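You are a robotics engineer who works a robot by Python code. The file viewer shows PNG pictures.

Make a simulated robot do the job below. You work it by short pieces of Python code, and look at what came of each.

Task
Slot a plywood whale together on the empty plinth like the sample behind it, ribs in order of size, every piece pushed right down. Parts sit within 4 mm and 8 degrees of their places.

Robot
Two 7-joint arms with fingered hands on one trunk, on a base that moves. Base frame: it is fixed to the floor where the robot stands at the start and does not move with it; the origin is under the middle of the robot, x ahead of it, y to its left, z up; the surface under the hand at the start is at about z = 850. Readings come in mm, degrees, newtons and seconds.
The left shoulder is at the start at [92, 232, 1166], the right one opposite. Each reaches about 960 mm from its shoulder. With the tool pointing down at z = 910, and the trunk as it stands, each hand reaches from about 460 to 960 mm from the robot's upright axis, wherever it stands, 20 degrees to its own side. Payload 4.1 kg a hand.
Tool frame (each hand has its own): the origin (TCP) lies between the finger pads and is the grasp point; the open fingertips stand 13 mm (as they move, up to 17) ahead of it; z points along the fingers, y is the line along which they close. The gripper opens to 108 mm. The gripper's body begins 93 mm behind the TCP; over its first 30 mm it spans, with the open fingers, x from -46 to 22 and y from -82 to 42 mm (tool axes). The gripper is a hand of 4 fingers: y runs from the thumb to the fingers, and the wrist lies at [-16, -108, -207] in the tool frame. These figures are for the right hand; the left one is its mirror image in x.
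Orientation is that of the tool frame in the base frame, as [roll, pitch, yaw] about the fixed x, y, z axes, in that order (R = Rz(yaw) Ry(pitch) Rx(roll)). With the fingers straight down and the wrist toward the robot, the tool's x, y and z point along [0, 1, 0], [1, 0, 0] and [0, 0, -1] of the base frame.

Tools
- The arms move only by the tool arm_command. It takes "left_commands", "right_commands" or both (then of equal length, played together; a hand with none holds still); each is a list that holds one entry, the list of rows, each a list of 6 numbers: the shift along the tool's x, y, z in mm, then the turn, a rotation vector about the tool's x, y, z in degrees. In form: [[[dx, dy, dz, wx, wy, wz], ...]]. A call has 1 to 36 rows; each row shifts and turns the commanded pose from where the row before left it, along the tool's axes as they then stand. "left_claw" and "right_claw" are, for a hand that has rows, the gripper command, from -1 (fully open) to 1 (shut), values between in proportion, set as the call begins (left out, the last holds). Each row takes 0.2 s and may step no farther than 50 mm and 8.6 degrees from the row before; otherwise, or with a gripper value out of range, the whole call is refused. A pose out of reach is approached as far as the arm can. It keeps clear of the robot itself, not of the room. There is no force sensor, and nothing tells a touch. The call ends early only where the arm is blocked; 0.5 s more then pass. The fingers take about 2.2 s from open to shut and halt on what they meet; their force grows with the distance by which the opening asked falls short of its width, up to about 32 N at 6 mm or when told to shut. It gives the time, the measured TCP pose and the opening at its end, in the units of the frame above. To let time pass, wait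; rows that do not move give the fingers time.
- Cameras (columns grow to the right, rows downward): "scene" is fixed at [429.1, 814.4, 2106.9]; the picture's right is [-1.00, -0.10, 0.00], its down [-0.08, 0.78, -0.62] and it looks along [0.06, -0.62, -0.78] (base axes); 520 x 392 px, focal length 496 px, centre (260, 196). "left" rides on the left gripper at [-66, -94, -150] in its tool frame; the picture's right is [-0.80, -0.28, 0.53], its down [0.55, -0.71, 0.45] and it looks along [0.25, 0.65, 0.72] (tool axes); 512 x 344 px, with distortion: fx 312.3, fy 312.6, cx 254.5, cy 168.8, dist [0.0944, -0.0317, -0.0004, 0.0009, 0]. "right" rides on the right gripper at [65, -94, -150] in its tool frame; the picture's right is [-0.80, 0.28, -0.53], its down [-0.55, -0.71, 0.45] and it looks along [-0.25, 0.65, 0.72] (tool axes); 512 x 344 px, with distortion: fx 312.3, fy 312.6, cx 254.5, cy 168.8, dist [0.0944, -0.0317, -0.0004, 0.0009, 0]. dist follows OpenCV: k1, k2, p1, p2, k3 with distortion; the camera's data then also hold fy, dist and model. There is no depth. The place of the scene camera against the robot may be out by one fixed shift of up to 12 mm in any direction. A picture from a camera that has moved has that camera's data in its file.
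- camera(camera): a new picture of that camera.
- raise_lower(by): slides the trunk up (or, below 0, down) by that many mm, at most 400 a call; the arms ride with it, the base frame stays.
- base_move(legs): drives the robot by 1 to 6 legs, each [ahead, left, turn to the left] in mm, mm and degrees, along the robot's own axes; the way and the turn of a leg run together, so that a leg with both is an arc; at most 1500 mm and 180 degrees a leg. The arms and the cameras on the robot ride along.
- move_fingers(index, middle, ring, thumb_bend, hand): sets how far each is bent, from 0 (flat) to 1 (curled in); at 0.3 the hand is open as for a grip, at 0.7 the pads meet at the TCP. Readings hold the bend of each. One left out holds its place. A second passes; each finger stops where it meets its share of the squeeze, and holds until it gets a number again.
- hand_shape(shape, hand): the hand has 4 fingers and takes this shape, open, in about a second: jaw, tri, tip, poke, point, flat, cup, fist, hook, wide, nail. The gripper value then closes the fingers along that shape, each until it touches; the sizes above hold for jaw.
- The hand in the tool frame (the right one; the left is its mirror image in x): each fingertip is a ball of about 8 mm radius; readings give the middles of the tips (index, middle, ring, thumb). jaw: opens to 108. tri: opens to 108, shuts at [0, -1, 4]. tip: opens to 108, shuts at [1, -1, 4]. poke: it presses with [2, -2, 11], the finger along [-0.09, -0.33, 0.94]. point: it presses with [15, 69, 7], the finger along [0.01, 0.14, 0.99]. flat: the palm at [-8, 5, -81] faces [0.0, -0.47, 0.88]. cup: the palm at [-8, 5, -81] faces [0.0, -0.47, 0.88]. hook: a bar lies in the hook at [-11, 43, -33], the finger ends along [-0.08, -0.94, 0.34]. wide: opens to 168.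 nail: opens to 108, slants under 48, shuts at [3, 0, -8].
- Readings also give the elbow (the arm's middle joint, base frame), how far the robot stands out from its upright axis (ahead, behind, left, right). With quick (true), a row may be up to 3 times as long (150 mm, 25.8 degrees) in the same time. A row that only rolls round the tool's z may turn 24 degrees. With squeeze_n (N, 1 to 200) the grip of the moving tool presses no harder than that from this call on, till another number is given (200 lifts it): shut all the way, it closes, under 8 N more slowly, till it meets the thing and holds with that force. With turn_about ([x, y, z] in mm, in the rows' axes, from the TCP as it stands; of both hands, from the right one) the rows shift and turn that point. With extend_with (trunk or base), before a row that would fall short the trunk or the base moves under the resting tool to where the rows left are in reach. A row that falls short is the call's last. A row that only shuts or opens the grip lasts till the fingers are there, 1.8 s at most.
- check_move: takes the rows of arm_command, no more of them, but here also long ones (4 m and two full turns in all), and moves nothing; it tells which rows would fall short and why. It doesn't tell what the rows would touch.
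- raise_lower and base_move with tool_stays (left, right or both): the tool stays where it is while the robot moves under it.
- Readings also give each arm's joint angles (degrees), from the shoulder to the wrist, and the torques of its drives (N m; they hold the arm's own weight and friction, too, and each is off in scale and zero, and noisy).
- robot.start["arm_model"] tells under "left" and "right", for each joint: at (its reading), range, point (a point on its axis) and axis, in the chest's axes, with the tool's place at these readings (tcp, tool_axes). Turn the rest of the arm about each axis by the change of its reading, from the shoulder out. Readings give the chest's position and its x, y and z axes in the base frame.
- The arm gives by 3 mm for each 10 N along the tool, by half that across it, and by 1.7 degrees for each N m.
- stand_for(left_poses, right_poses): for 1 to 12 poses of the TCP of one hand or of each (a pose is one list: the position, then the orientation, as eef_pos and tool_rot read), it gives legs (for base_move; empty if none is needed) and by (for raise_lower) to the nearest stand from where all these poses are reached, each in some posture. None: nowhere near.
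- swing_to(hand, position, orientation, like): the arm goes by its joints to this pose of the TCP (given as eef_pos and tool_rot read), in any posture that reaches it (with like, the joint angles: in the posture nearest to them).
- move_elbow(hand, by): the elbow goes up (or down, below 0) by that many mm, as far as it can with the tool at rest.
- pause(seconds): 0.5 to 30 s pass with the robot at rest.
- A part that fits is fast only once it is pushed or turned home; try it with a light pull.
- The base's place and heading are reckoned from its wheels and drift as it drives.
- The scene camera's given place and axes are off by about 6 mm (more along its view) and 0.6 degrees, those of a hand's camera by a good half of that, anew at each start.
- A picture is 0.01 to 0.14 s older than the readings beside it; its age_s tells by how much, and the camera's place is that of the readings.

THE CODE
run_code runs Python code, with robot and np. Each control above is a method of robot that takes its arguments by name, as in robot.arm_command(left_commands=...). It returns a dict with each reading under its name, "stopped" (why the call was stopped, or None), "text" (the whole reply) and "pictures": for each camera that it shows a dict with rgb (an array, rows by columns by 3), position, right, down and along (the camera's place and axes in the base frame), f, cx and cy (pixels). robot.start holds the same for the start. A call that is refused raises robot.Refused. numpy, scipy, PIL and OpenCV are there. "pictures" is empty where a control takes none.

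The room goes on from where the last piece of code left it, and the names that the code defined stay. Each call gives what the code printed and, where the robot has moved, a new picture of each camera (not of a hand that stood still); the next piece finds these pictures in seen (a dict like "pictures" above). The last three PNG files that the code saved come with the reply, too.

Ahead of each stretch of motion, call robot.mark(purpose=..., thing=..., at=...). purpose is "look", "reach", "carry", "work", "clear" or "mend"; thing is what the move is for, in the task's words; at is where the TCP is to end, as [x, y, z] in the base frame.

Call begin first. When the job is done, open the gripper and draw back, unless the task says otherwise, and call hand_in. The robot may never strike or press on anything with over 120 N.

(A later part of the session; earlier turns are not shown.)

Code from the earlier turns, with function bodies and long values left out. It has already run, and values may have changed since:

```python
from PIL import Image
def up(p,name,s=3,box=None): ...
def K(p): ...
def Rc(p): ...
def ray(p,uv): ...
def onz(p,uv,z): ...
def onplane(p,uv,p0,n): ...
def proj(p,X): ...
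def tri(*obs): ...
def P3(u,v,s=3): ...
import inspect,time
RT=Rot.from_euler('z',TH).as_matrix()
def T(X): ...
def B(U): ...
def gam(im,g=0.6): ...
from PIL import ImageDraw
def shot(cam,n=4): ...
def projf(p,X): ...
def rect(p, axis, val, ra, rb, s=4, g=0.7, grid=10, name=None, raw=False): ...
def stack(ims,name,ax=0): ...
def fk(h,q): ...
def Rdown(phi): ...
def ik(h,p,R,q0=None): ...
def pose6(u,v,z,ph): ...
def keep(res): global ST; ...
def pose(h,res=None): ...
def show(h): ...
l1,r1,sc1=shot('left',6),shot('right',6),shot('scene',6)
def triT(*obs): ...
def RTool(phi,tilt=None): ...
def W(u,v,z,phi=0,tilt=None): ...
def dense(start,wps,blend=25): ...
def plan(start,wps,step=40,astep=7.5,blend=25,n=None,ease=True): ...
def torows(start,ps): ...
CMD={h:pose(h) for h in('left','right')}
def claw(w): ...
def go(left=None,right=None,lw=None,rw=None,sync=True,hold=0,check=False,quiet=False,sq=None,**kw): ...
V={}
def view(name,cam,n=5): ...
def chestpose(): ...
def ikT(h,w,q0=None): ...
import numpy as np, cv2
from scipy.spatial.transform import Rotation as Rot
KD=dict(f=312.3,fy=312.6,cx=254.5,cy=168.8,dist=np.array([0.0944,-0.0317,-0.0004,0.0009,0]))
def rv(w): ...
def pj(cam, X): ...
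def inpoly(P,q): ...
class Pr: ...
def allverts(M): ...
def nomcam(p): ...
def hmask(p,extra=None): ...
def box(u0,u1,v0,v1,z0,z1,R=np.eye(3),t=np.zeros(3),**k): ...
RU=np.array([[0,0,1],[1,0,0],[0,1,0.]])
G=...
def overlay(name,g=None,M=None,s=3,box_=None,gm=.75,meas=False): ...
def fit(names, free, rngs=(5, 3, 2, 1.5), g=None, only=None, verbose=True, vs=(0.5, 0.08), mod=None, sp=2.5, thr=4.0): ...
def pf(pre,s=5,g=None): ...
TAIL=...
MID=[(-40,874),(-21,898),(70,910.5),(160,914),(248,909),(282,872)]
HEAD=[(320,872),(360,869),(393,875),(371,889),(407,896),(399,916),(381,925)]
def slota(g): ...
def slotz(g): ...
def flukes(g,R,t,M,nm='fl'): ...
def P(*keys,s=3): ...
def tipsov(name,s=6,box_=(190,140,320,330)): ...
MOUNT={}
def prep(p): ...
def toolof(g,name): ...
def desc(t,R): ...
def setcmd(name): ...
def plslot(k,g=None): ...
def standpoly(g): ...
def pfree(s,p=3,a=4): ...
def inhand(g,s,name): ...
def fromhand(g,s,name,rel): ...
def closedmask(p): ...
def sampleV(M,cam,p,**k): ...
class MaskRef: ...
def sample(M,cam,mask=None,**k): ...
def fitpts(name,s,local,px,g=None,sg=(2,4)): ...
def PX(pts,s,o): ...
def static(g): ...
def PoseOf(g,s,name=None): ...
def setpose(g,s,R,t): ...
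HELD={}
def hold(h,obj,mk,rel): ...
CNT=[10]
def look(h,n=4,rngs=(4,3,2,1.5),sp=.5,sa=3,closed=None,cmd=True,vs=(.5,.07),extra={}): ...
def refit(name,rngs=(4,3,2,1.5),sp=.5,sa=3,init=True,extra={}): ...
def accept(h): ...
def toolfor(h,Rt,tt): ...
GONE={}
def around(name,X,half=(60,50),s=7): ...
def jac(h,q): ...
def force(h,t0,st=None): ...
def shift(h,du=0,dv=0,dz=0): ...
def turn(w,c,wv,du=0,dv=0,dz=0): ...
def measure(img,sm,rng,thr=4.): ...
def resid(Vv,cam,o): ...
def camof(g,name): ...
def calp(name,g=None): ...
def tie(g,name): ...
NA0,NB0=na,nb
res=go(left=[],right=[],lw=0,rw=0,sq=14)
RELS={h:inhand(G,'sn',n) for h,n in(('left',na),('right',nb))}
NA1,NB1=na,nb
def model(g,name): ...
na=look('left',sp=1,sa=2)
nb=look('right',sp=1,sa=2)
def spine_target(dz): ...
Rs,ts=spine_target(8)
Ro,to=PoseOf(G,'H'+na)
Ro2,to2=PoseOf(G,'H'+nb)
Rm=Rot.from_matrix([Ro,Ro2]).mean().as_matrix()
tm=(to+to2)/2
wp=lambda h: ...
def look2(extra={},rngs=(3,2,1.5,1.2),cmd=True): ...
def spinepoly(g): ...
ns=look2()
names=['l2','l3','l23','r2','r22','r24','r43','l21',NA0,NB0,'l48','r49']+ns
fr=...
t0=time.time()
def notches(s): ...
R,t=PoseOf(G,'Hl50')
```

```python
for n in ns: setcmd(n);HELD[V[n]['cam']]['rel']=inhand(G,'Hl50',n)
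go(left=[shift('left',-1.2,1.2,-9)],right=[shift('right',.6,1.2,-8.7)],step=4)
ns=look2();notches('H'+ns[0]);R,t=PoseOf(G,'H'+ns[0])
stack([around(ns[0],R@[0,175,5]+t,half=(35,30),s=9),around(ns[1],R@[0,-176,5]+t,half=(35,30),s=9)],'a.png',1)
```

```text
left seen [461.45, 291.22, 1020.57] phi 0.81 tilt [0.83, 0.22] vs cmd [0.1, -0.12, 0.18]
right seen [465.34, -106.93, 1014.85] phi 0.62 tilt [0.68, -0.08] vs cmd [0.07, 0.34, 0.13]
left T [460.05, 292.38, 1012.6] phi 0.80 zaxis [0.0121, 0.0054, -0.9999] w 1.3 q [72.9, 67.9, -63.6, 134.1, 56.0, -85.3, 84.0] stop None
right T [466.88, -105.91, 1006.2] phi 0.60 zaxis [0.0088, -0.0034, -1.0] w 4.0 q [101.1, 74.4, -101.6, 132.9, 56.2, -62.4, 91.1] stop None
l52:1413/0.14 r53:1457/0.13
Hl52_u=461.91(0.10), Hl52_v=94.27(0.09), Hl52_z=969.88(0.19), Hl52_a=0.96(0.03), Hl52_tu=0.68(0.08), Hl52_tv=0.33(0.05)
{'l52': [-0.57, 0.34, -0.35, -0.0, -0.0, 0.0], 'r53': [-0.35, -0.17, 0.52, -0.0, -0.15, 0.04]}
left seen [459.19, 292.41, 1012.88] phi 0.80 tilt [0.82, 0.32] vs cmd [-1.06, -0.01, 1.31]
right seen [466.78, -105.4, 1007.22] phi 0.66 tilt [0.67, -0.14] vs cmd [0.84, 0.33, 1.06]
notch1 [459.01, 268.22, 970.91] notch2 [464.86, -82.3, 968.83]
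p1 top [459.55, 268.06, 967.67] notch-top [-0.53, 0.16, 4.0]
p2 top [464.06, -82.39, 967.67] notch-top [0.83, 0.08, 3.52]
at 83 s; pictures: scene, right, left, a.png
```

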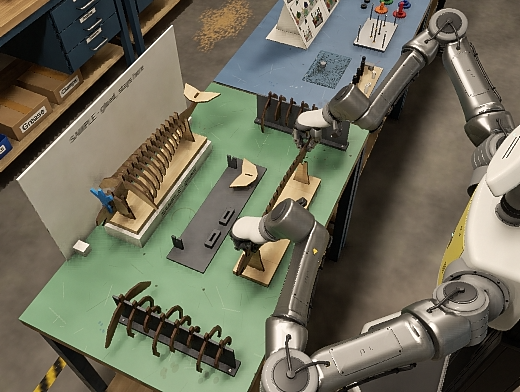

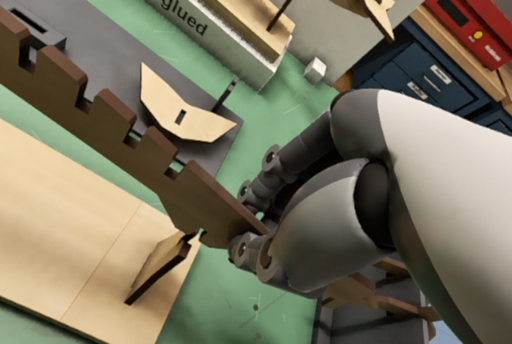

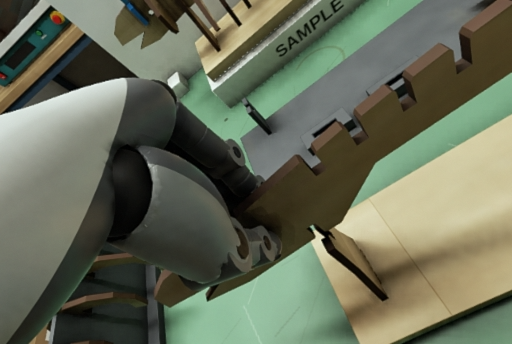

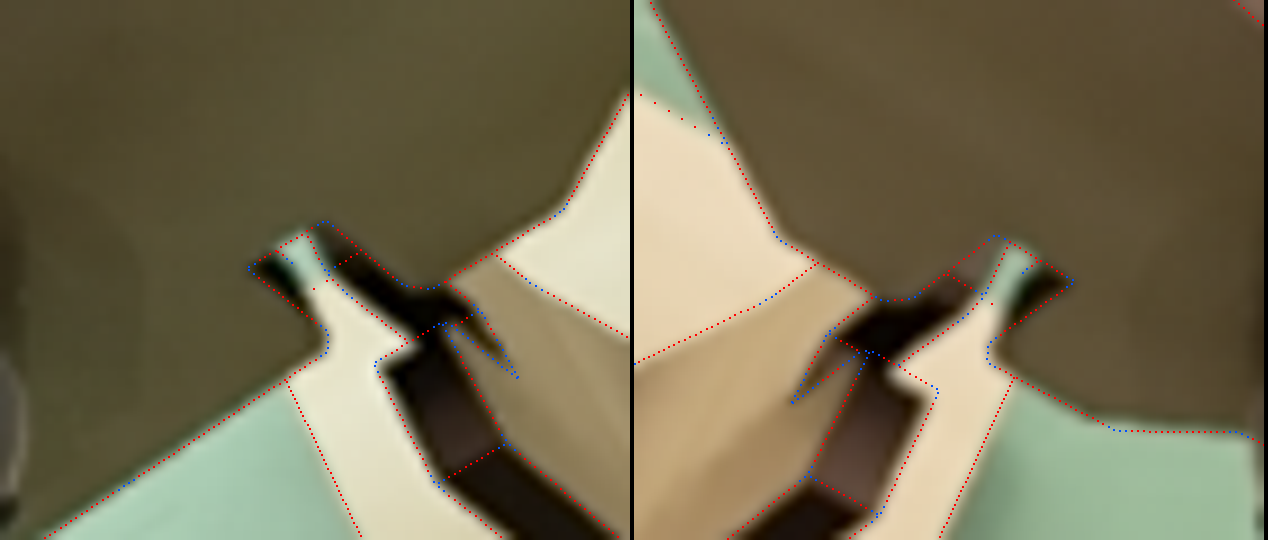

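```python
robot.mark(purpose='work',thing='spine',at=(CMD['left'][0]-[0,0,37]).tolist())
tqL=np.array(ST['left_joint torques']);tqR=np.array(ST['right_joint torques'])
go(left=[shift('left',.4,-.1,-3),shift('left',.5,-.1,-17.5)],right=[shift('right',-.7,-.1,-3),shift('right',-.8,-.1,-17)],step=5,blend=1)
print(force('left',tqL),force('right',tqR))
ns=look2(extra={'p1_tv':1,'p2_tv':1});notches('H'+ns[0]);R,t=PoseOf(G,'H'+ns[0])
stack([around(ns[0],R@[0,175,10]+t,half=(35,30),s=9),around(ns[1],R@[0,-176,10]+t,half=(35,30),s=9)],'a.png',1)
```

```text
left T [459.75, 291.74, 994.2] phi 0.80 zaxis [0.0122, 0.0037, -0.9999] w 1.4 q [70.8, 67.3, -64.7, 133.9, 53.0, -84.5, 84.4] stop None
right T [465.86, -105.74, 988.8] phi 0.60 zaxis [0.0087, -0.0017, -1.0] w 3.2 q [98.8, 74.0, -102.0, 133.2, 53.0, -62.2, 92.6] stop None
[-0.2  0.5 -0.3] [-2.3 -2.5  1.9]
l54:1412/0.15 r55:1441/0.13
Hl54_u=461.12(0.10), Hl54_v=93.82(0.12), Hl54_z=951.55(0.19), Hl54_a=0.54(0.03), Hl54_tu=1.12(0.08), Hl54_tv=0.21(0.05), p1_tv=0.31(0.10), p2_tv=0.18(0.11)
{'l54': [0.07, 0.47, 0.16, 0.01, -0.06, -0.01], 'r55': [0.01, -0.04, 0.33, -0.04, -0.13, 0.03]}
left seen [460.21, 292.06, 994.09] phi 0.76 tilt [0.83, 0.26] vs cmd [0.51, -0.25, -1.29]
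right seen [464.8, -106.0, 989.45] phi 0.64 tilt [0.69, -0.13] vs cmd [-1.18, -0.5, -0.77]
notch1 [459.49, 267.79, 952.21] notch2 [462.77, -82.77, 950.87]
p1 top [459.55, 267.5, 967.67] notch-top [-0.04, 0.29, -14.7]
p2 top [464.06, -82.64, 967.67] notch-top [-1.24, -0.13, -14.43]
at 84 s; pictures: scene, right, left, a.png
```

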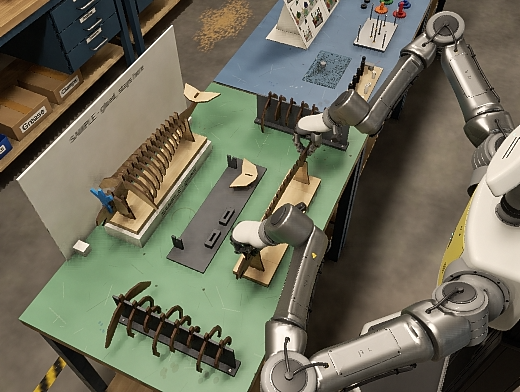

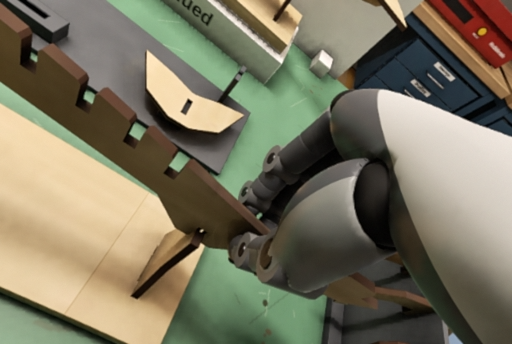

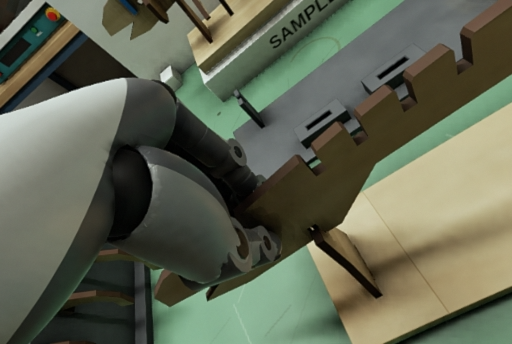

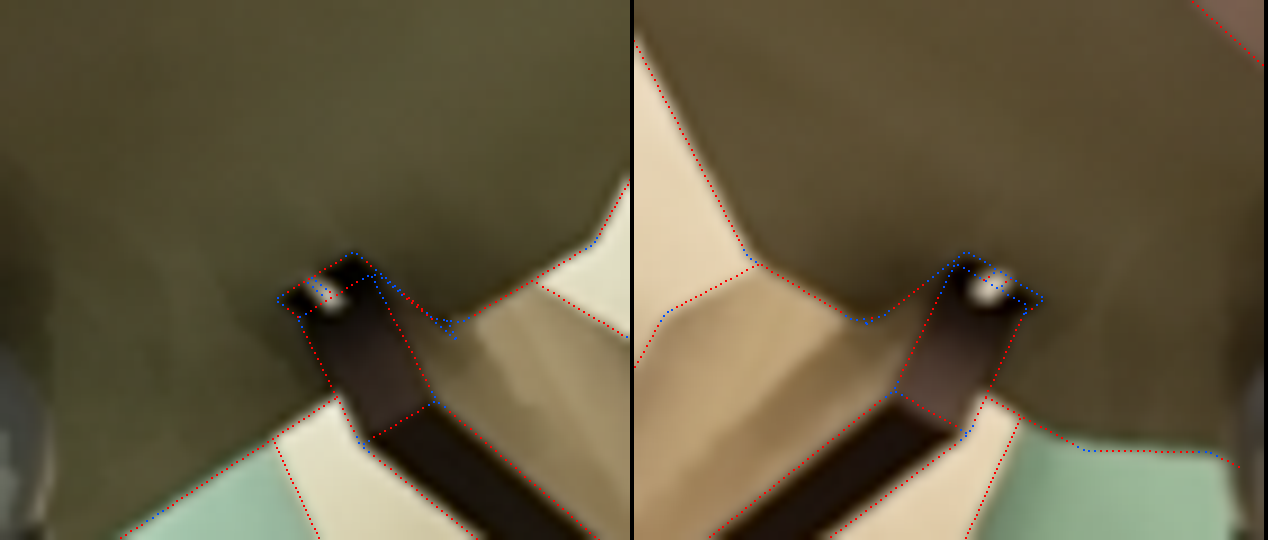

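```python
go(left=[shift('left',0,0,-6.5)],right=[shift('right',1.2,0,-.5),shift('right',1.2,0,-6.5)],step=2.2,blend=.5)
FL,FR=force('left',tqL),force('right',tqR);dl=pose('left')[0][2]-CMD['left'][0][2];dr=pose('right')[0][2]-CMD['right'][0][2];print(FL,FR,dl,dr)
if max(dl,dr)<1.7 and min(FL[2],FR[2])>-4.5:
    go(left=[shift('left',0,0,-15)],right=[shift('right',0,0,-15.5)],step=4)
    FL,FR=force('left',tqL),force('right',tqR);dl=pose('left')[0][2]-CMD['left'][0][2];dr=pose('right')[0][2]-CMD['right'][0][2];print(FL,FR,dl,dr)
ns=look2(extra={'p1_tv':1,'p2_tv':1},cmd=False);notches('H'+ns[0]);R,t=PoseOf(G,'H'+ns[0])
stack([around(ns[0],R@[0,175,15]+t,half=(35,30),s=9),around(ns[1],R@[0,-176,15]+t,half=(35,30),s=9)],'a.png',1)
```

```text
left T [459.75, 292.59, 986.1] phi 0.80 zaxis [0.0122, 0.0037, -0.9999] w 1.4 q [70.2, 67.1, -66.1, 134.0, 51.4, -83.7, 85.2] stop None
right T [466.22, -106.14, 983.1] phi 0.60 zaxis [0.0087, -0.0017, -1.0] w 4.0 q [97.4, 73.5, -102.3, 133.0, 51.1, -62.0, 93.4] stop None
[-2.3  0.8  1.7] [-3.3 -1.2  3.1] -1.4934358380304502 0.14977168017128406
left T [461.17, 291.62, 974.8] phi 0.90 zaxis [0.0191, 0.0038, -0.9998] w 1.4 q [68.8, 66.5, -66.8, 133.7, 49.2, -83.2, 85.4] stop None
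right T [466.41, -106.08, 970.8] phi 0.80 zaxis [0.014, -0.0033, -0.9999] w 3.2 q [95.6, 72.8, -102.5, 132.5, 48.9, -61.7, 94.3] stop None
[-2.8 -1.3 -0.8] [-2.7 -0.6 -1.7] 2.2065641619694816 3.349771680171216
l56:1464/0.14 r57:1406/0.12
Hl56_u=462.08(0.09), Hl56_v=93.74(0.11), Hl56_z=932.87(0.18), Hl56_a=0.73(0.03), Hl56_tu=0.29(0.08), Hl56_tv=0.10(0.05), p1_tv=0.34(0.10), p2_tv=0.10(0.10)
{'l56': [-0.49, 0.51, -0.44, 0.03, 0.06, -0.05], 'r57': [-0.32, 1.03, -0.57, 0.0, -0.04, -0.03]}
notch1 [459.85, 267.71, 933.17] notch2 [464.34, -82.84, 932.56]
p1 top [459.55, 267.44, 967.67] notch-top [0.31, 0.26, -33.75]
p2 top [464.06, -82.5, 967.67] notch-top [0.3, -0.35, -32.75]
at 88 s; pictures: scene, right, left, a.png
```

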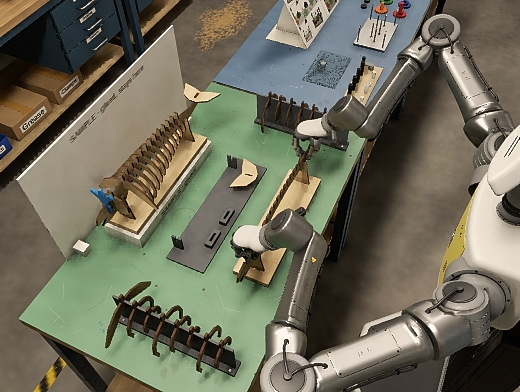

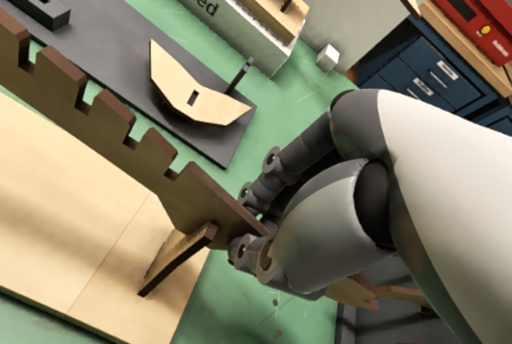

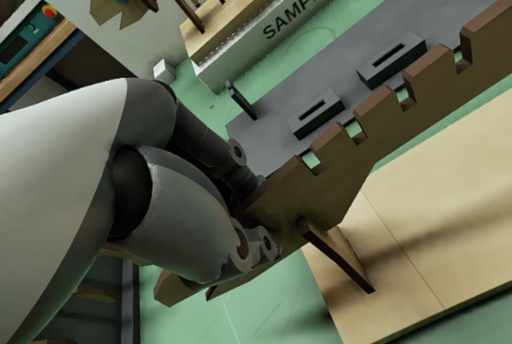

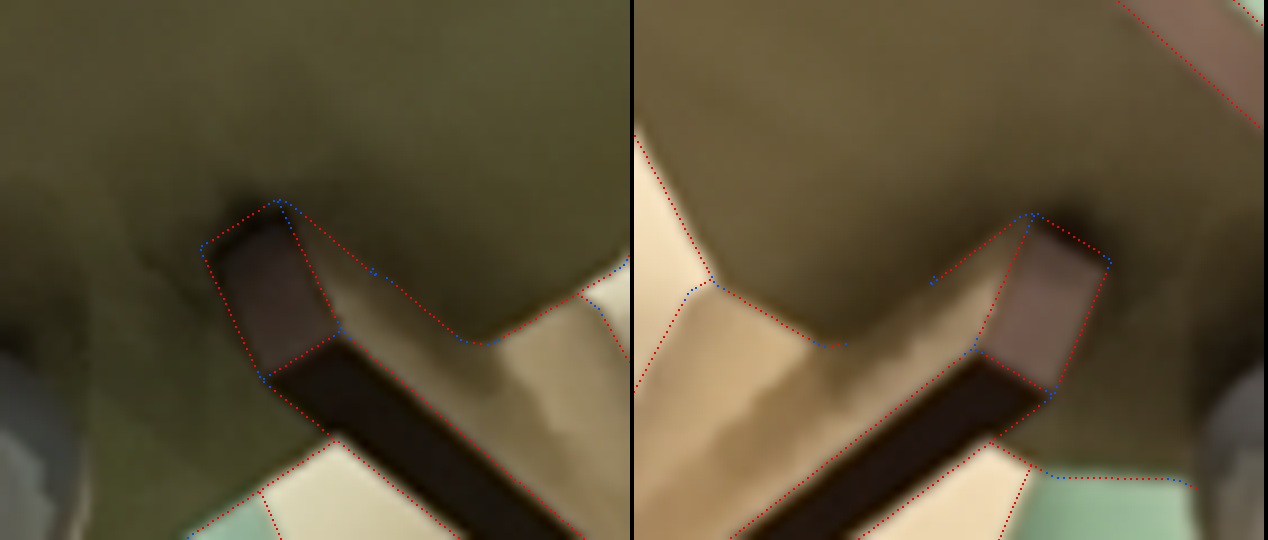

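```python
go(left=[shift('left',0,0,-3.5)],right=[shift('right',0,0,-3)],step=2)
print(force('left',tqL),force('right',tqR))
robot.mark(purpose='clear',thing='spine',at=B([450,300,1060]).tolist())
go(left=[shift('left',0,0,5.5)],right=[shift('right',0,0,6)],lw=40,rw=40,hold=3)
R,t=PoseOf(G,'H'+ns[0]);setpose(G,'ps',R,t);GONE['sn']='ps';HELD.clear()
go(left=[W(461,292,1030,.8),W(461,330,1075,0)],right=[W(466,-106,1025,.8),W(466,-140,1075,0)],blend=20)
na=look('left');nb=look('right')
fit([na,nb],{**pfree('ps',1,1),'p1_tv':1,'p2_tv':1},rngs=(2,1.5,1.2));notches('ps')
overlay(na,s=2.5).save('a.png');overlay(nb,s=2.5).save('b.png')
```

```text
left T [460.88, 291.83, 974.3] phi 0.80 zaxis [0.0191, 0.0038, -0.9998] w 2.0 q [68.6, 66.5, -66.8, 133.6, 48.9, -83.1, 85.4] stop None
right T [466.49, -106.58, 971.5] phi 0.80 zaxis [0.0157, -0.0015, -0.9999] w 3.7 q [95.3, 72.6, -102.4, 132.3, 48.6, -61.6, 94.3] stop None
[-4.2  0.1 -5.1] [-1.2 -1.5 -6.2]
left T [459.46, 291.95, 976.2] phi 0.80 zaxis [0.0157, 0.002, -0.9999] w 30.1 q [68.9, 66.6, -66.6, 133.9, 49.5, -83.4, 85.5] stop None
right T [467.61, -105.0, 971.0] phi 0.60 zaxis [0.0105, -0.0016, -0.9999] w 35.5 q [95.6, 72.7, -102.2, 132.5, 49.2, -61.8, 94.2] stop None
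left T [459.56, 330.83, 1078.2] phi 0.20 zaxis [0.0, -0.0052, -1.0] w 38.5 q [76.6, 74.6, -57.7, 131.7, 67.7, -84.1, 76.1] stop None
right T [465.44, -141.12, 1077.1] phi 0.20 zaxis [0.0, 0.0, -1.0] w 41.2 q [107.1, 80.7, -97.9, 131.0, 69.3, -63.3, 80.0] stop None
left seen [460.08, 330.34, 1079.02] phi 0.30 tilt [-0.17, -0.26] vs cmd [-0.92, 0.34, 4.02]
right seen [466.69, -141.15, 1077.69] phi 0.14 tilt [0.08, 0.1] vs cmd [0.69, -1.15, 2.69]
l58:1076/0.13 r59:909/0.14
ps_u=462.04(0.16), ps_v=94.02(0.22), ps_z=933.12(0.45), ps_a=0.71(0.05), ps_tu=-0.19(0.11), ps_tv=0.06(0.15), p1_tv=-0.05(0.14), p2_tv=0.06(0.14)
{'l58': [-0.4, 0.36, -0.02, 0.02, 0.07, 0.01], 'r59': [0.85, 0.26, -0.08, 0.03, -0.16, -0.05]}
p1 top [459.55, 268.12, 967.67] notch-top [0.35, -0.13, -33.62]
p2 top [464.06, -82.43, 967.67] notch-top [0.16, -0.13, -32.36]
at 92 s; pictures: scene, right, left, a.png, b.png
```

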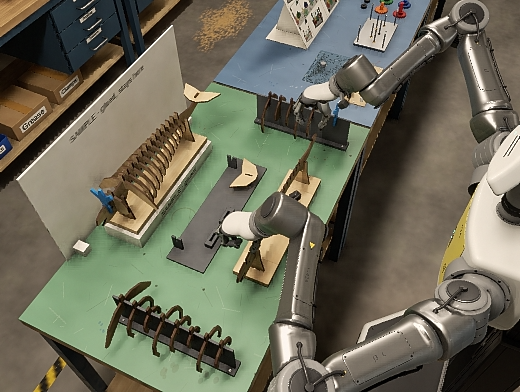

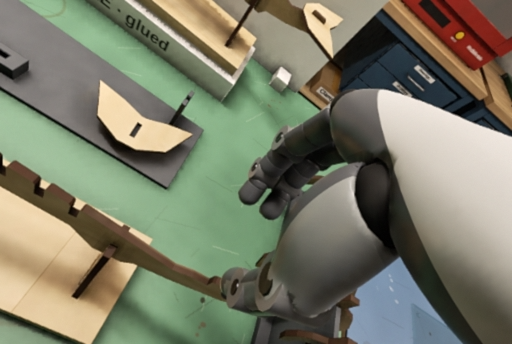

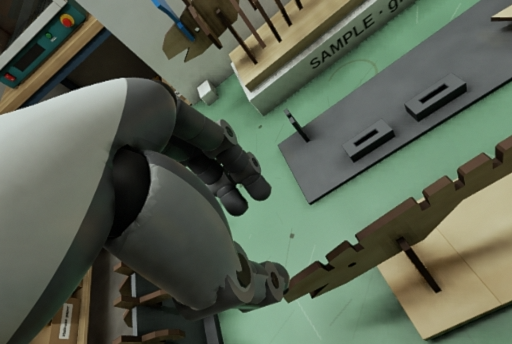

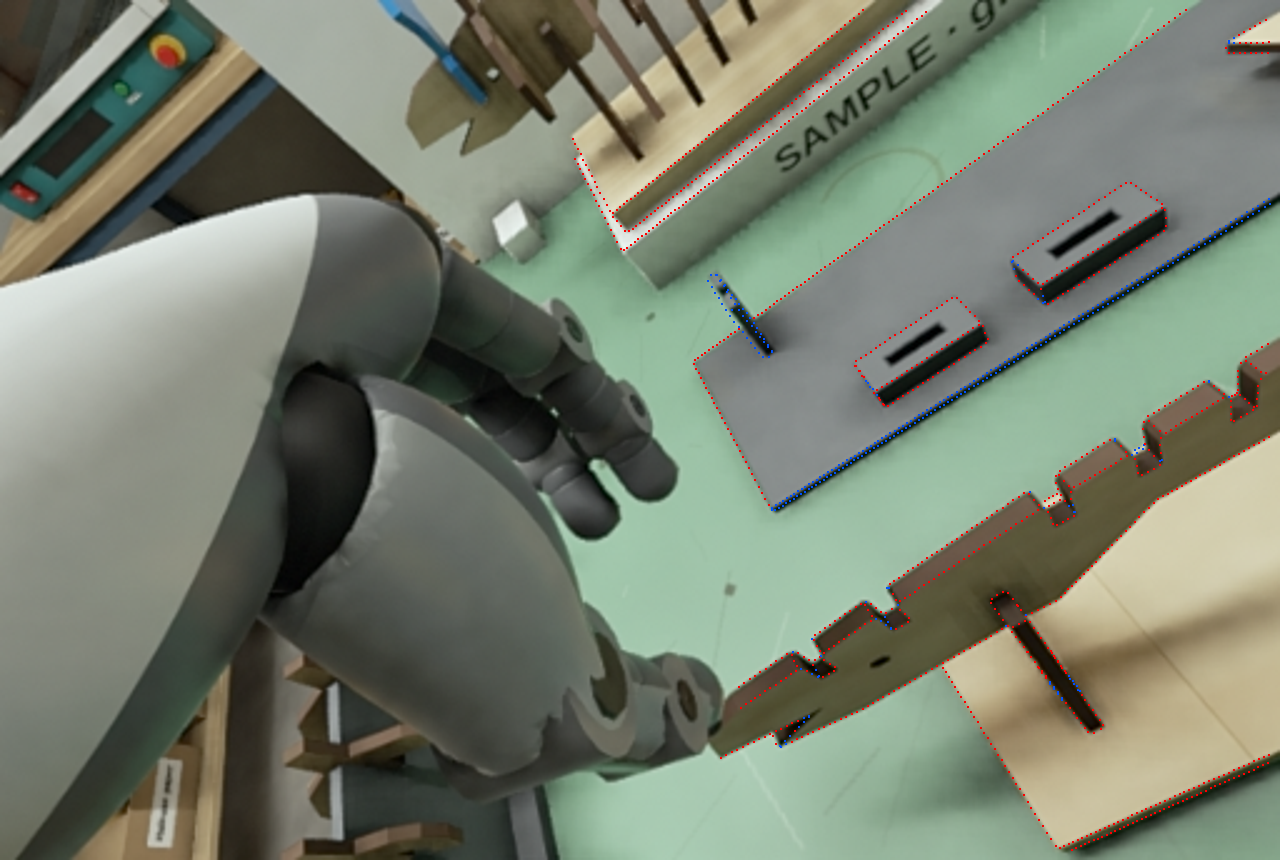

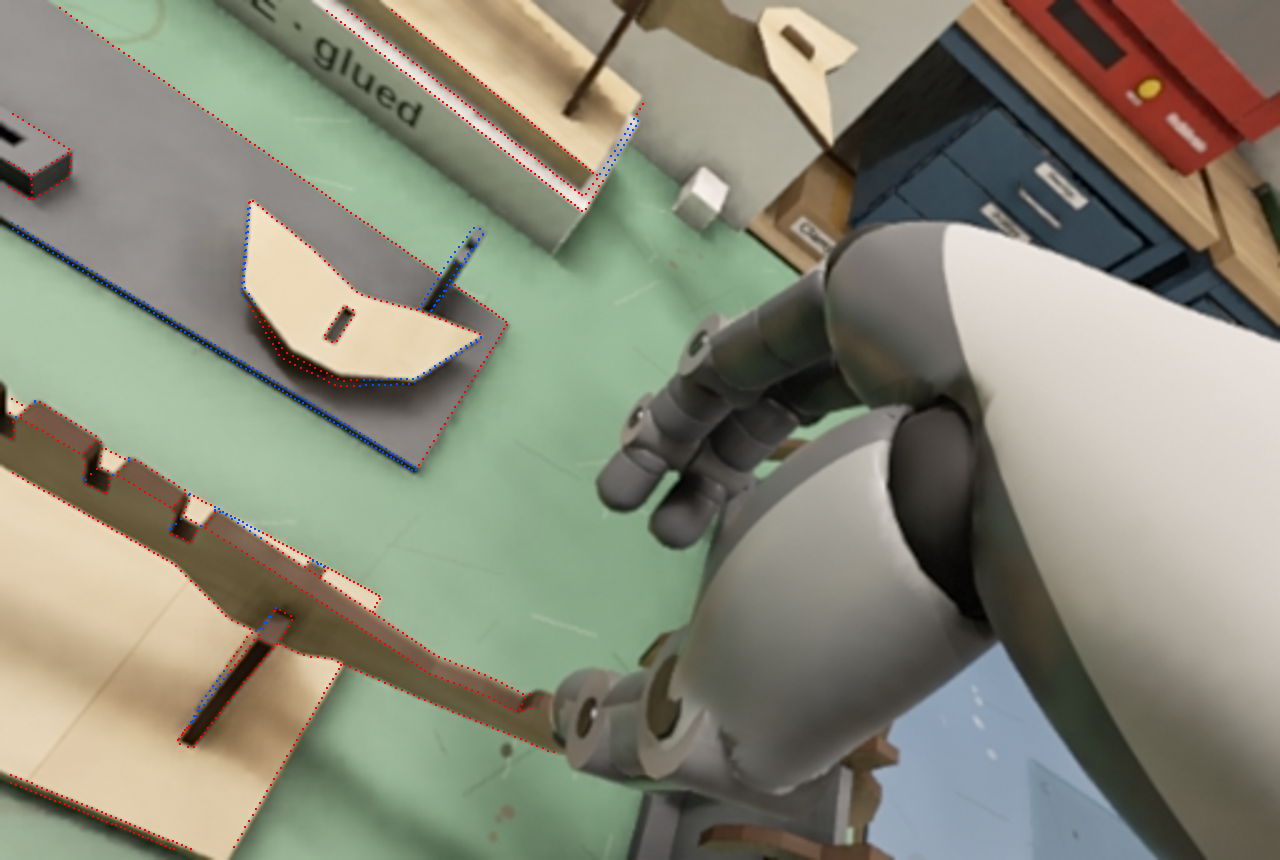

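```python
G.update(sm_u=866.5,sm_v=122.3,sm_z=981.8,sm_a=.39,sm_tu=0,sm_tv=.06)
def msamp(g,name):
    R,t=PoseOf(g,'sm');M=static(g);M['sm']=Pr(spinepoly(g),g['th'],R@RU,t);return M
fit(['l0','l1','l23','r1','r2','l58','r59',NA0,NB0],pfree('sm',2,.3),rngs=(3,2,1.5),vs=None,mod=msamp,only=['sm'])
def rectP(name,R,t,ra,rb,s=5,g=.65,grid=10):
    # plane through t with local axes R[:,0] (cols) and R[:,1] (up)
    na=int(abs(ra[1]-ra[0])*s);nb=int(abs(rb[1]-rb[0])*s)
    A,Bb=np.meshgrid(np.linspace(*ra,na,endpoint=False),np.linspace(*rb,nb,endpoint=False))
    X=t+A[...,None]*R[:,0]+Bb[...,None]*R[:,1]
    if isinstance(name,str): uv=pj(camof(G,name),X).astype(np.float32);im=V[name]['img']
    else: uv=projf(name,X@RT.T).astype(np.float32);im=name['rgb'].astype(np.float32)
    I=Image.fromarray(gam(cv2.remap(im,uv[...,0],uv[...,1],cv2.INTER_CUBIC),g));d=ImageDraw.Draw(I,'RGBA')
    for x in np.arange(np.ceil(min(ra)/grid)*grid,max(ra),grid):
        p=abs(x-ra[0])*s;d.line([(p,0),(p,nb)],fill=(255,255,255,50));d.text((p+1,0),str(int(x)),fill=(255,0,0))
    for y in np.arange(np.ceil(min(rb)/grid)*grid,max(rb),grid):
        p=abs(y-rb[0])*s;d.line([(0,p),(na,p)],fill=(255,255,255,50));d.text((0,p),str(int(y)),fill=(255,0,0))
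    return I
def slotpose(i,sp='ps',g=None):
    g=g or G;R,t=PoseOf(g,sp);return R,R@[0,slota(g)[i],slotz(g)[i]]+t
RV=np.array([[1,0,0],[0,0,-1],[0,1,0.]])
def sview(name,i,side,ra=(-90,30),rb=(35,-95),s=4):
    R,t=slotpose(i,'sm');return rectP(name,R@RV,t+R@[0,side*2.9,0],ra,rb,s)
stack([sview('r0',i,-1) for i in(5,7,9)],'a.png',1)
stack([sview('r24',i,1,rb=(35,-70)) for i in(12,13,14)],'b.png',1)
stack([sview('l3',i,-1,ra=(-70,70),rb=(80,-70),s=3.6) for i in(0,1)]+[sview('l46',1,-1,ra=(-70,70),rb=(80,-70),s=3.6) if 'l46' in V else sview(NA1,1,-1)],'c.png',1)
```

```text
l0:210/0.23 l1:112/0.17 l23:137/0.27 r1:40/0.15 r2:88/0.26 l58:58/0.31 r59:30/0.28 l44:82/0.21 r45:133/0.17
sm_u=866.34(0.28), sm_v=122.85(0.09), sm_z=982.90(0.13), sm_a=0.17(0.07), sm_tu=-0.50(0.21), sm_tv=0.14(0.04)
at 92 s; pictures: a.png, b.png, c.png
```

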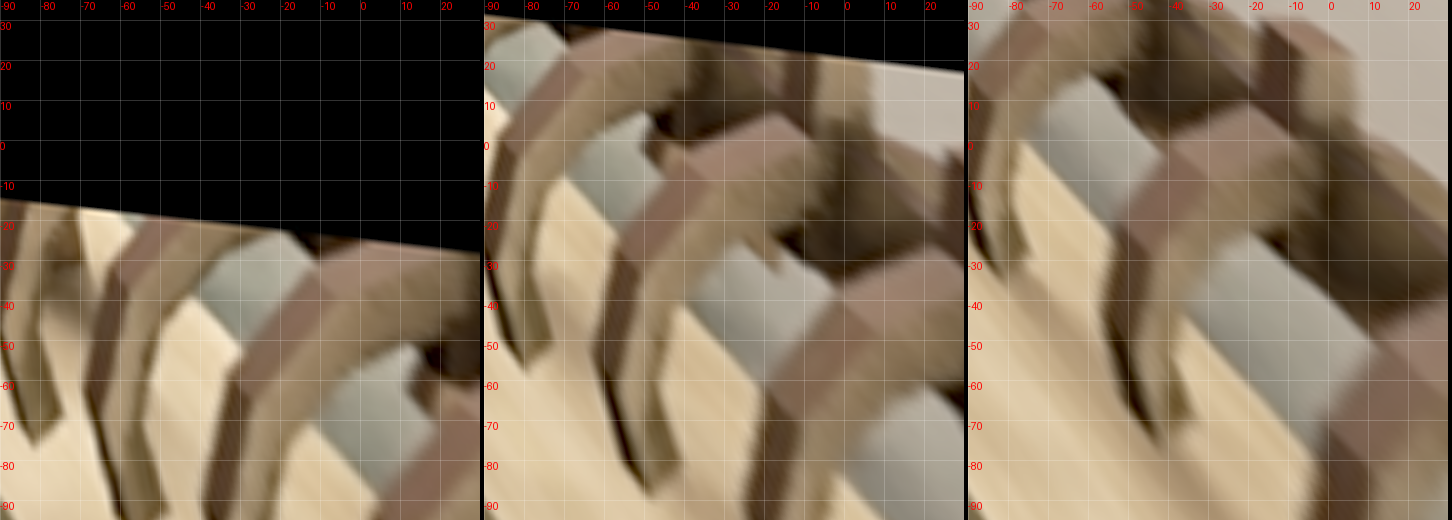

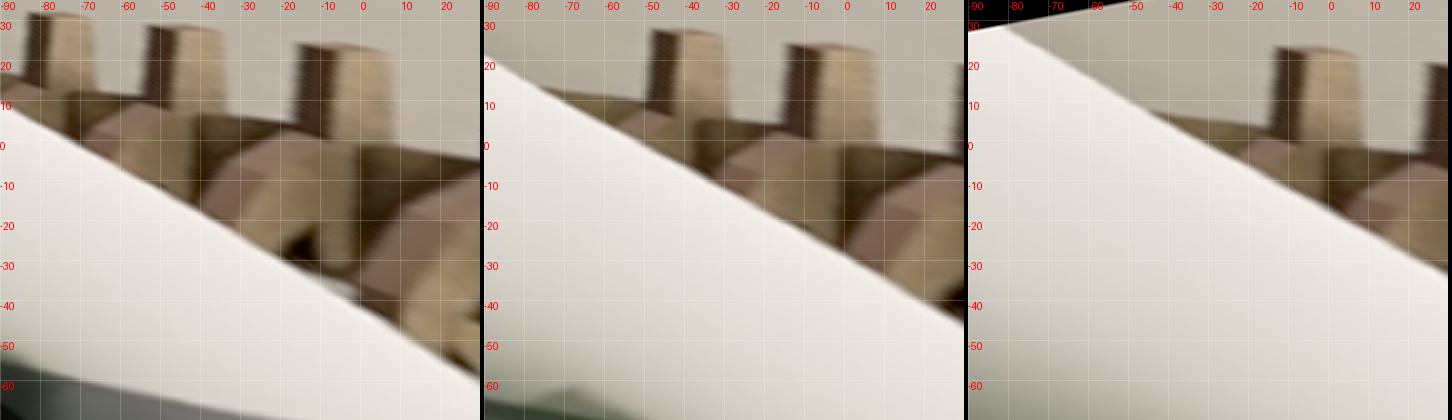

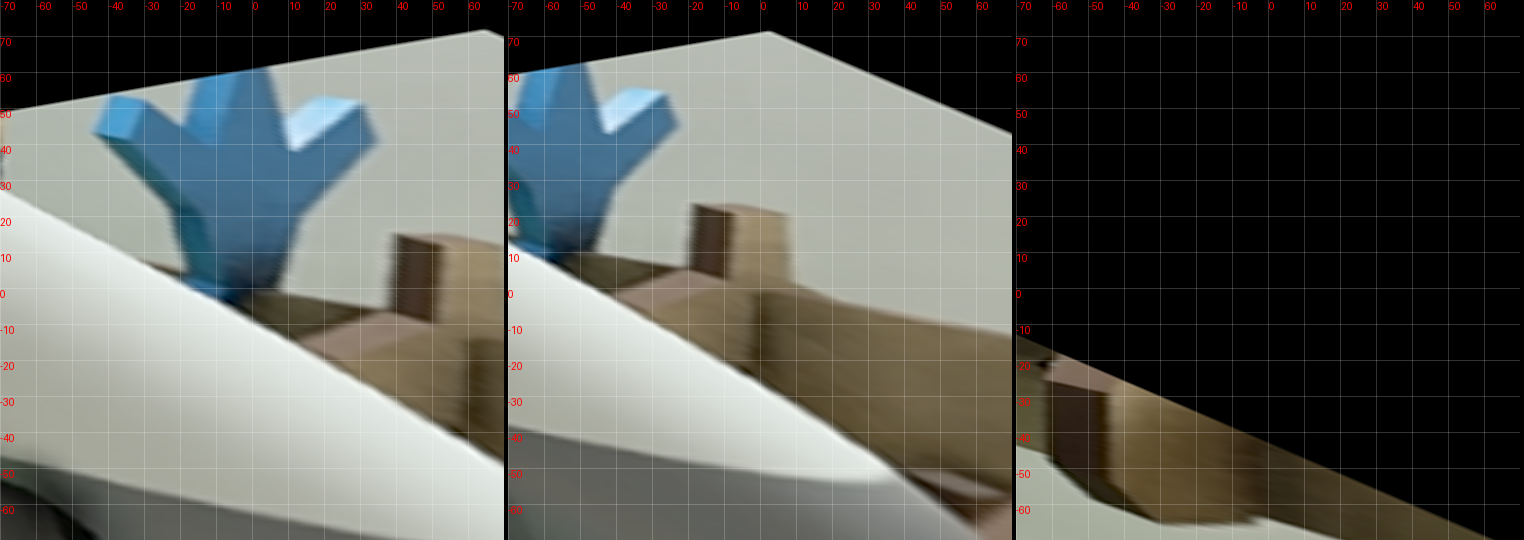

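```python
def toolray(h,px,x):
    mo,mR=MOUNT[h];c=[G['c%s%d'%(h[0],i)] for i in range(6)];o=mo+mR.T@np.array(c[:3]);R=rv(c[3:]).T@mR
    xy=cv2.undistortPoints(np.array(px,float).reshape(1,1,2),K(l1),KD['dist'])[0,0];d=R.T@np.r_[xy,1];return o+d*(x-o[0])/d[0]
for nm,px,x in(('DIP',PX((460,362),4,(150,100)),-16),('PIP',PX((348,222),4,(150,100)),-17),('thIP',PX((465,573),4,(150,100)),-8),('thMCP',PX((370,595),4,(150,100)),-8)): print(nm,toolray('left',px,x))
for h in('left','right'):
    res=keep(robot.hand_shape(shape='tip',hand=h));print(res[h+'_fingertips'],res[h+'_bend'],res[h+'_grip_width'])
robot.mark(purpose='look',thing='ribs on the racks',at=B([480,590,1120]).tolist())
go(left=[W(480,590,1120,0)],right=[W(480,-385,1120,0)],lw=26,rw=26)
print(ST['left_fingertips'],ST['right_fingertips'])
for h in('left','right'):
    CNT[0]+=1;n=h[0]+str(CNT[0]);prep(view(n,h,6))['ov']=dict(GONE);print(n);up(gam(V[n]['rgb'],.7),h+'.png',3)
```

```text
DIP [-16.   16.   -3.9]
PIP [-17.   28.5 -28.6]
thIP [ -8.  -18.  -11.2]
thMCP [ -8.  -29.4 -38.1]
[[-2.5, 58.5, 4.5], [10.0, -4.0, -47.7], [26.8, -6.8, -60.2], [6.8, -61.3, 1.8]] [0.31, 0.91, 0.95, 0.31] 103.4
[[1.0, 60.8, 3.1], [-10.6, -5.7, -49.1], [-27.3, -7.1, -59.8], [-7.0, -60.5, 2.2]] [0.31, 0.92, 0.95, 0.32] 99.8
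left T [479.96, 588.23, 1117.1] phi 0.40 zaxis [0.0035, 0.0, -1.0] w 29.9 q [66.8, 97.8, -52.1, 110.5, 86.0, -65.2, 35.7] stop None
right T [479.93, -383.27, 1118.9] phi 0.30 zaxis [-0.0018, 0.0017, -1.0] w 24.3 q [105.3, 99.4, -97.0, 110.7, 89.4, -56.5, 35.6] stop None
[[-0.5, 20.1, 4.1], [9.5, -4.1, -50.1], [26.9, -7.2, -60.7], [1.0, -21.8, 2.9]] [[1.7, 12.2, 1.8], [-8.9, -4.4, -53.1], [-26.8, -7.2, -61.0], [0.0, -15.3, 0.7]]
l60
r61
at 96 s; pictures: scene, right, left, left.png, right.png
```

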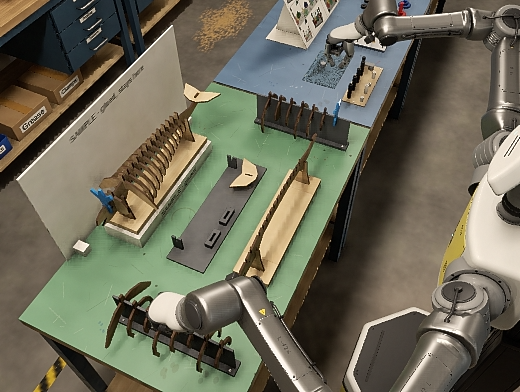

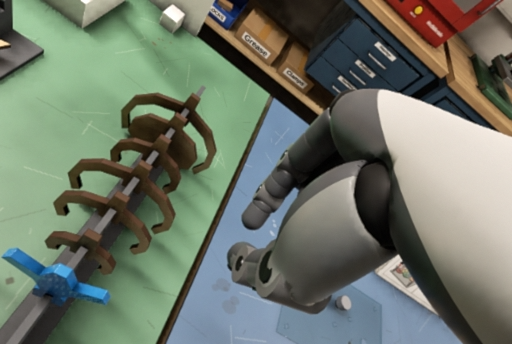

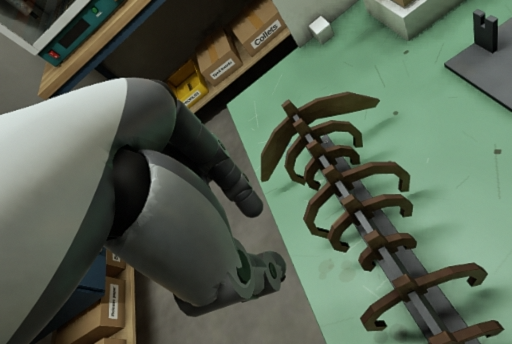

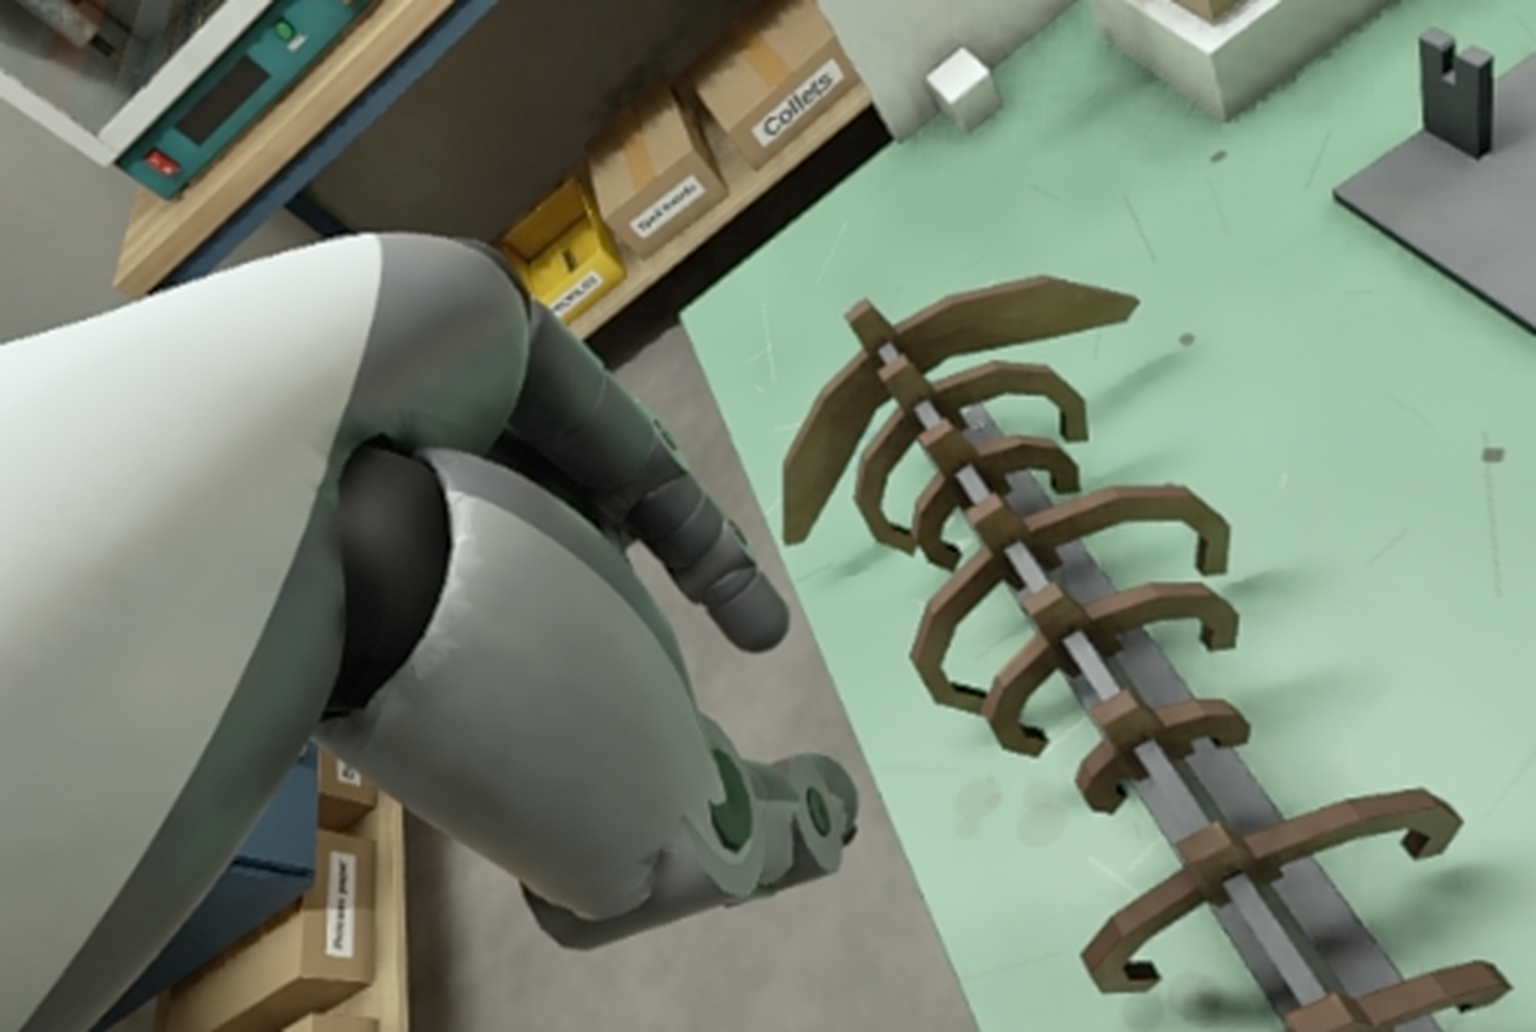

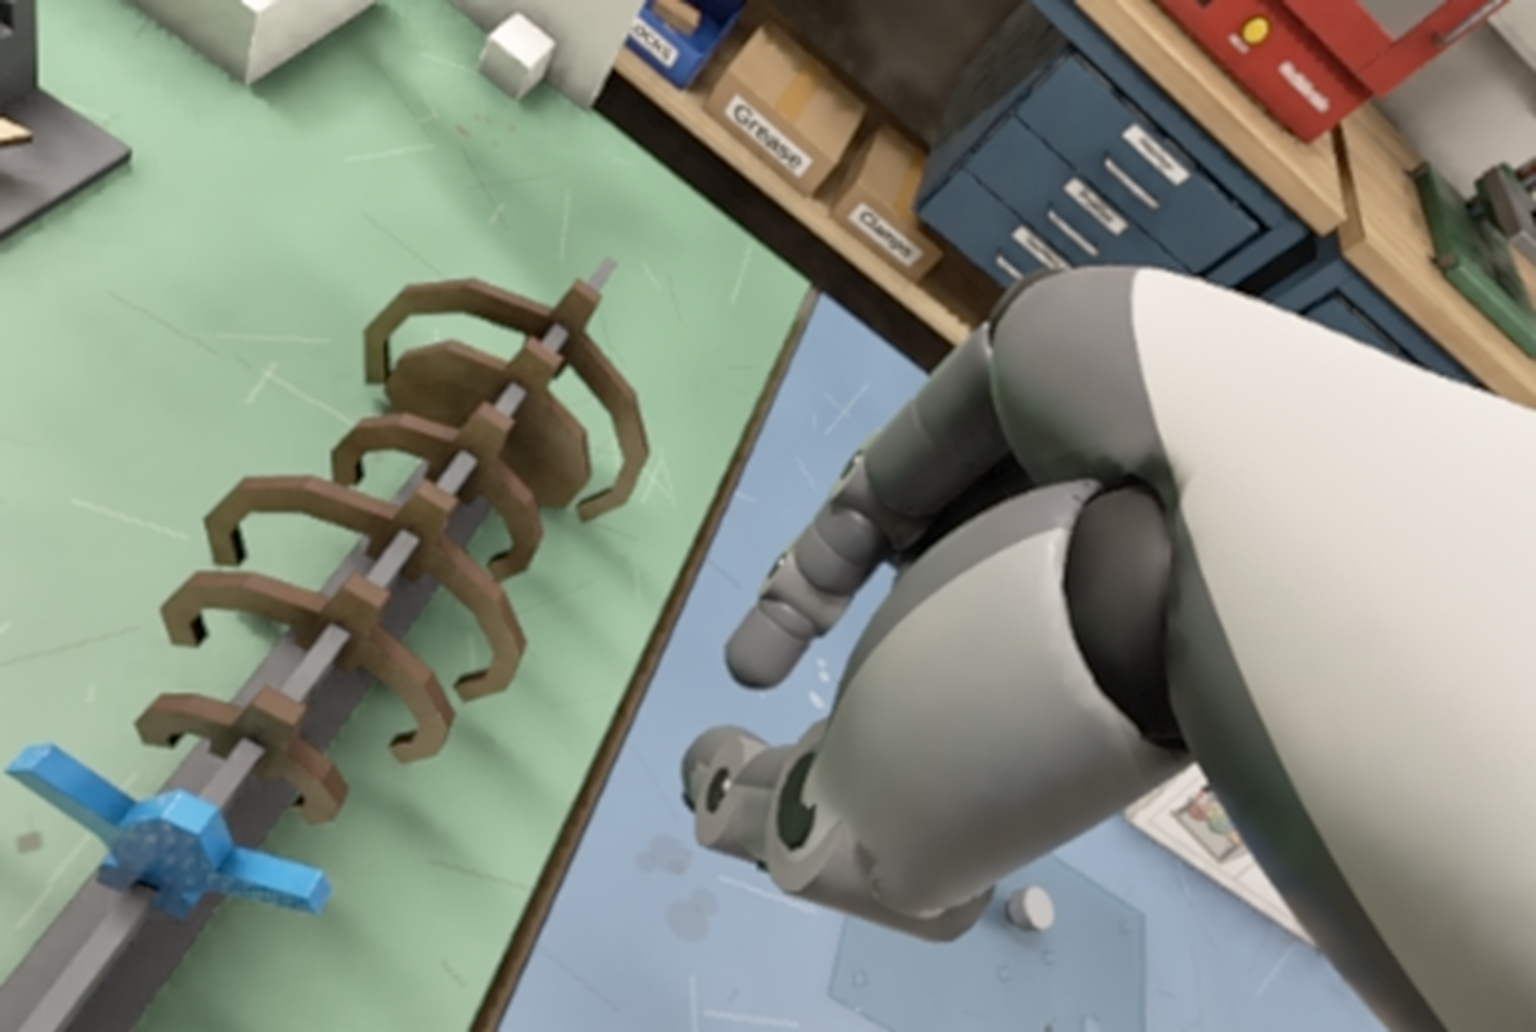

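```python
def triV(*obs):
    X,e=tri(*[(calp(n),uv) for n,uv in obs]);return T(X).round(1),e.round(1)
fit(['l60','r61'],{},rngs=(2,1.5),only=['mt','ri'])
for n in('l60','r61'): print(desc(*toolof(G,n)))
print('L flipper tab',triV(('l60',P3(856,309)),('l0',P3(680,622)),('r26',P3(1338,80))))
print('L flipper tip',triV(('l60',P3(1138,301)),('l0',P3(906,637)),('r26',P3(1200,260))))
print('R far tab',triV(('r61',P3(587,291)),('l6',P3(203,82)),('r1',P3(872,548))))
print('R far rib tip',triV(('r61',P3(366,382)),('r1',P3(648,587))))
stack([rect(calp('l60'),'z',958,(620,450),(720,380),s=3),rect(calp('r61'),'z',958,(-250,-420),(720,380),s=3)],'a.png',1)
stack([rect(calp('r43'),'v',538,(380,740),(1010,840),s=3),rect(calp('l21'),'v',-325,(380,740),(1010,840),s=3)],'b.png')
```

```text
l60:57/0.15 r61:18/0.24

{'l60': [-0.25, -0.18, -0.13, -0.0, 0.04, -0.06], 'r61': [0.42, 0.0, 0.34, 0.05, -0.09, -0.06]}
([479.7, 587.57, 1117.4], 'phi 0.31', 'tilt', [0.2, 0.03])
([480.14, -382.96, 1119.87], 'phi 0.23', 'tilt', [0.02, 0.14])
L flipper tab (array([691.5, 543.2, 993.1]), array([2.5, 2.9, 0.4]))
L flipper tip (array([691.5, 442.6, 896.4]), array([0.5, 0.9, 0.7]))
R far tab (array([ 678.5, -305.3,  991. ]), array([1.9, 0.6, 1.4]))
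R far rib tip (array([ 674.6, -243.8,  861.1]), array([0.1, 0.1]))
at 96 s; pictures: a.png, b.png
```

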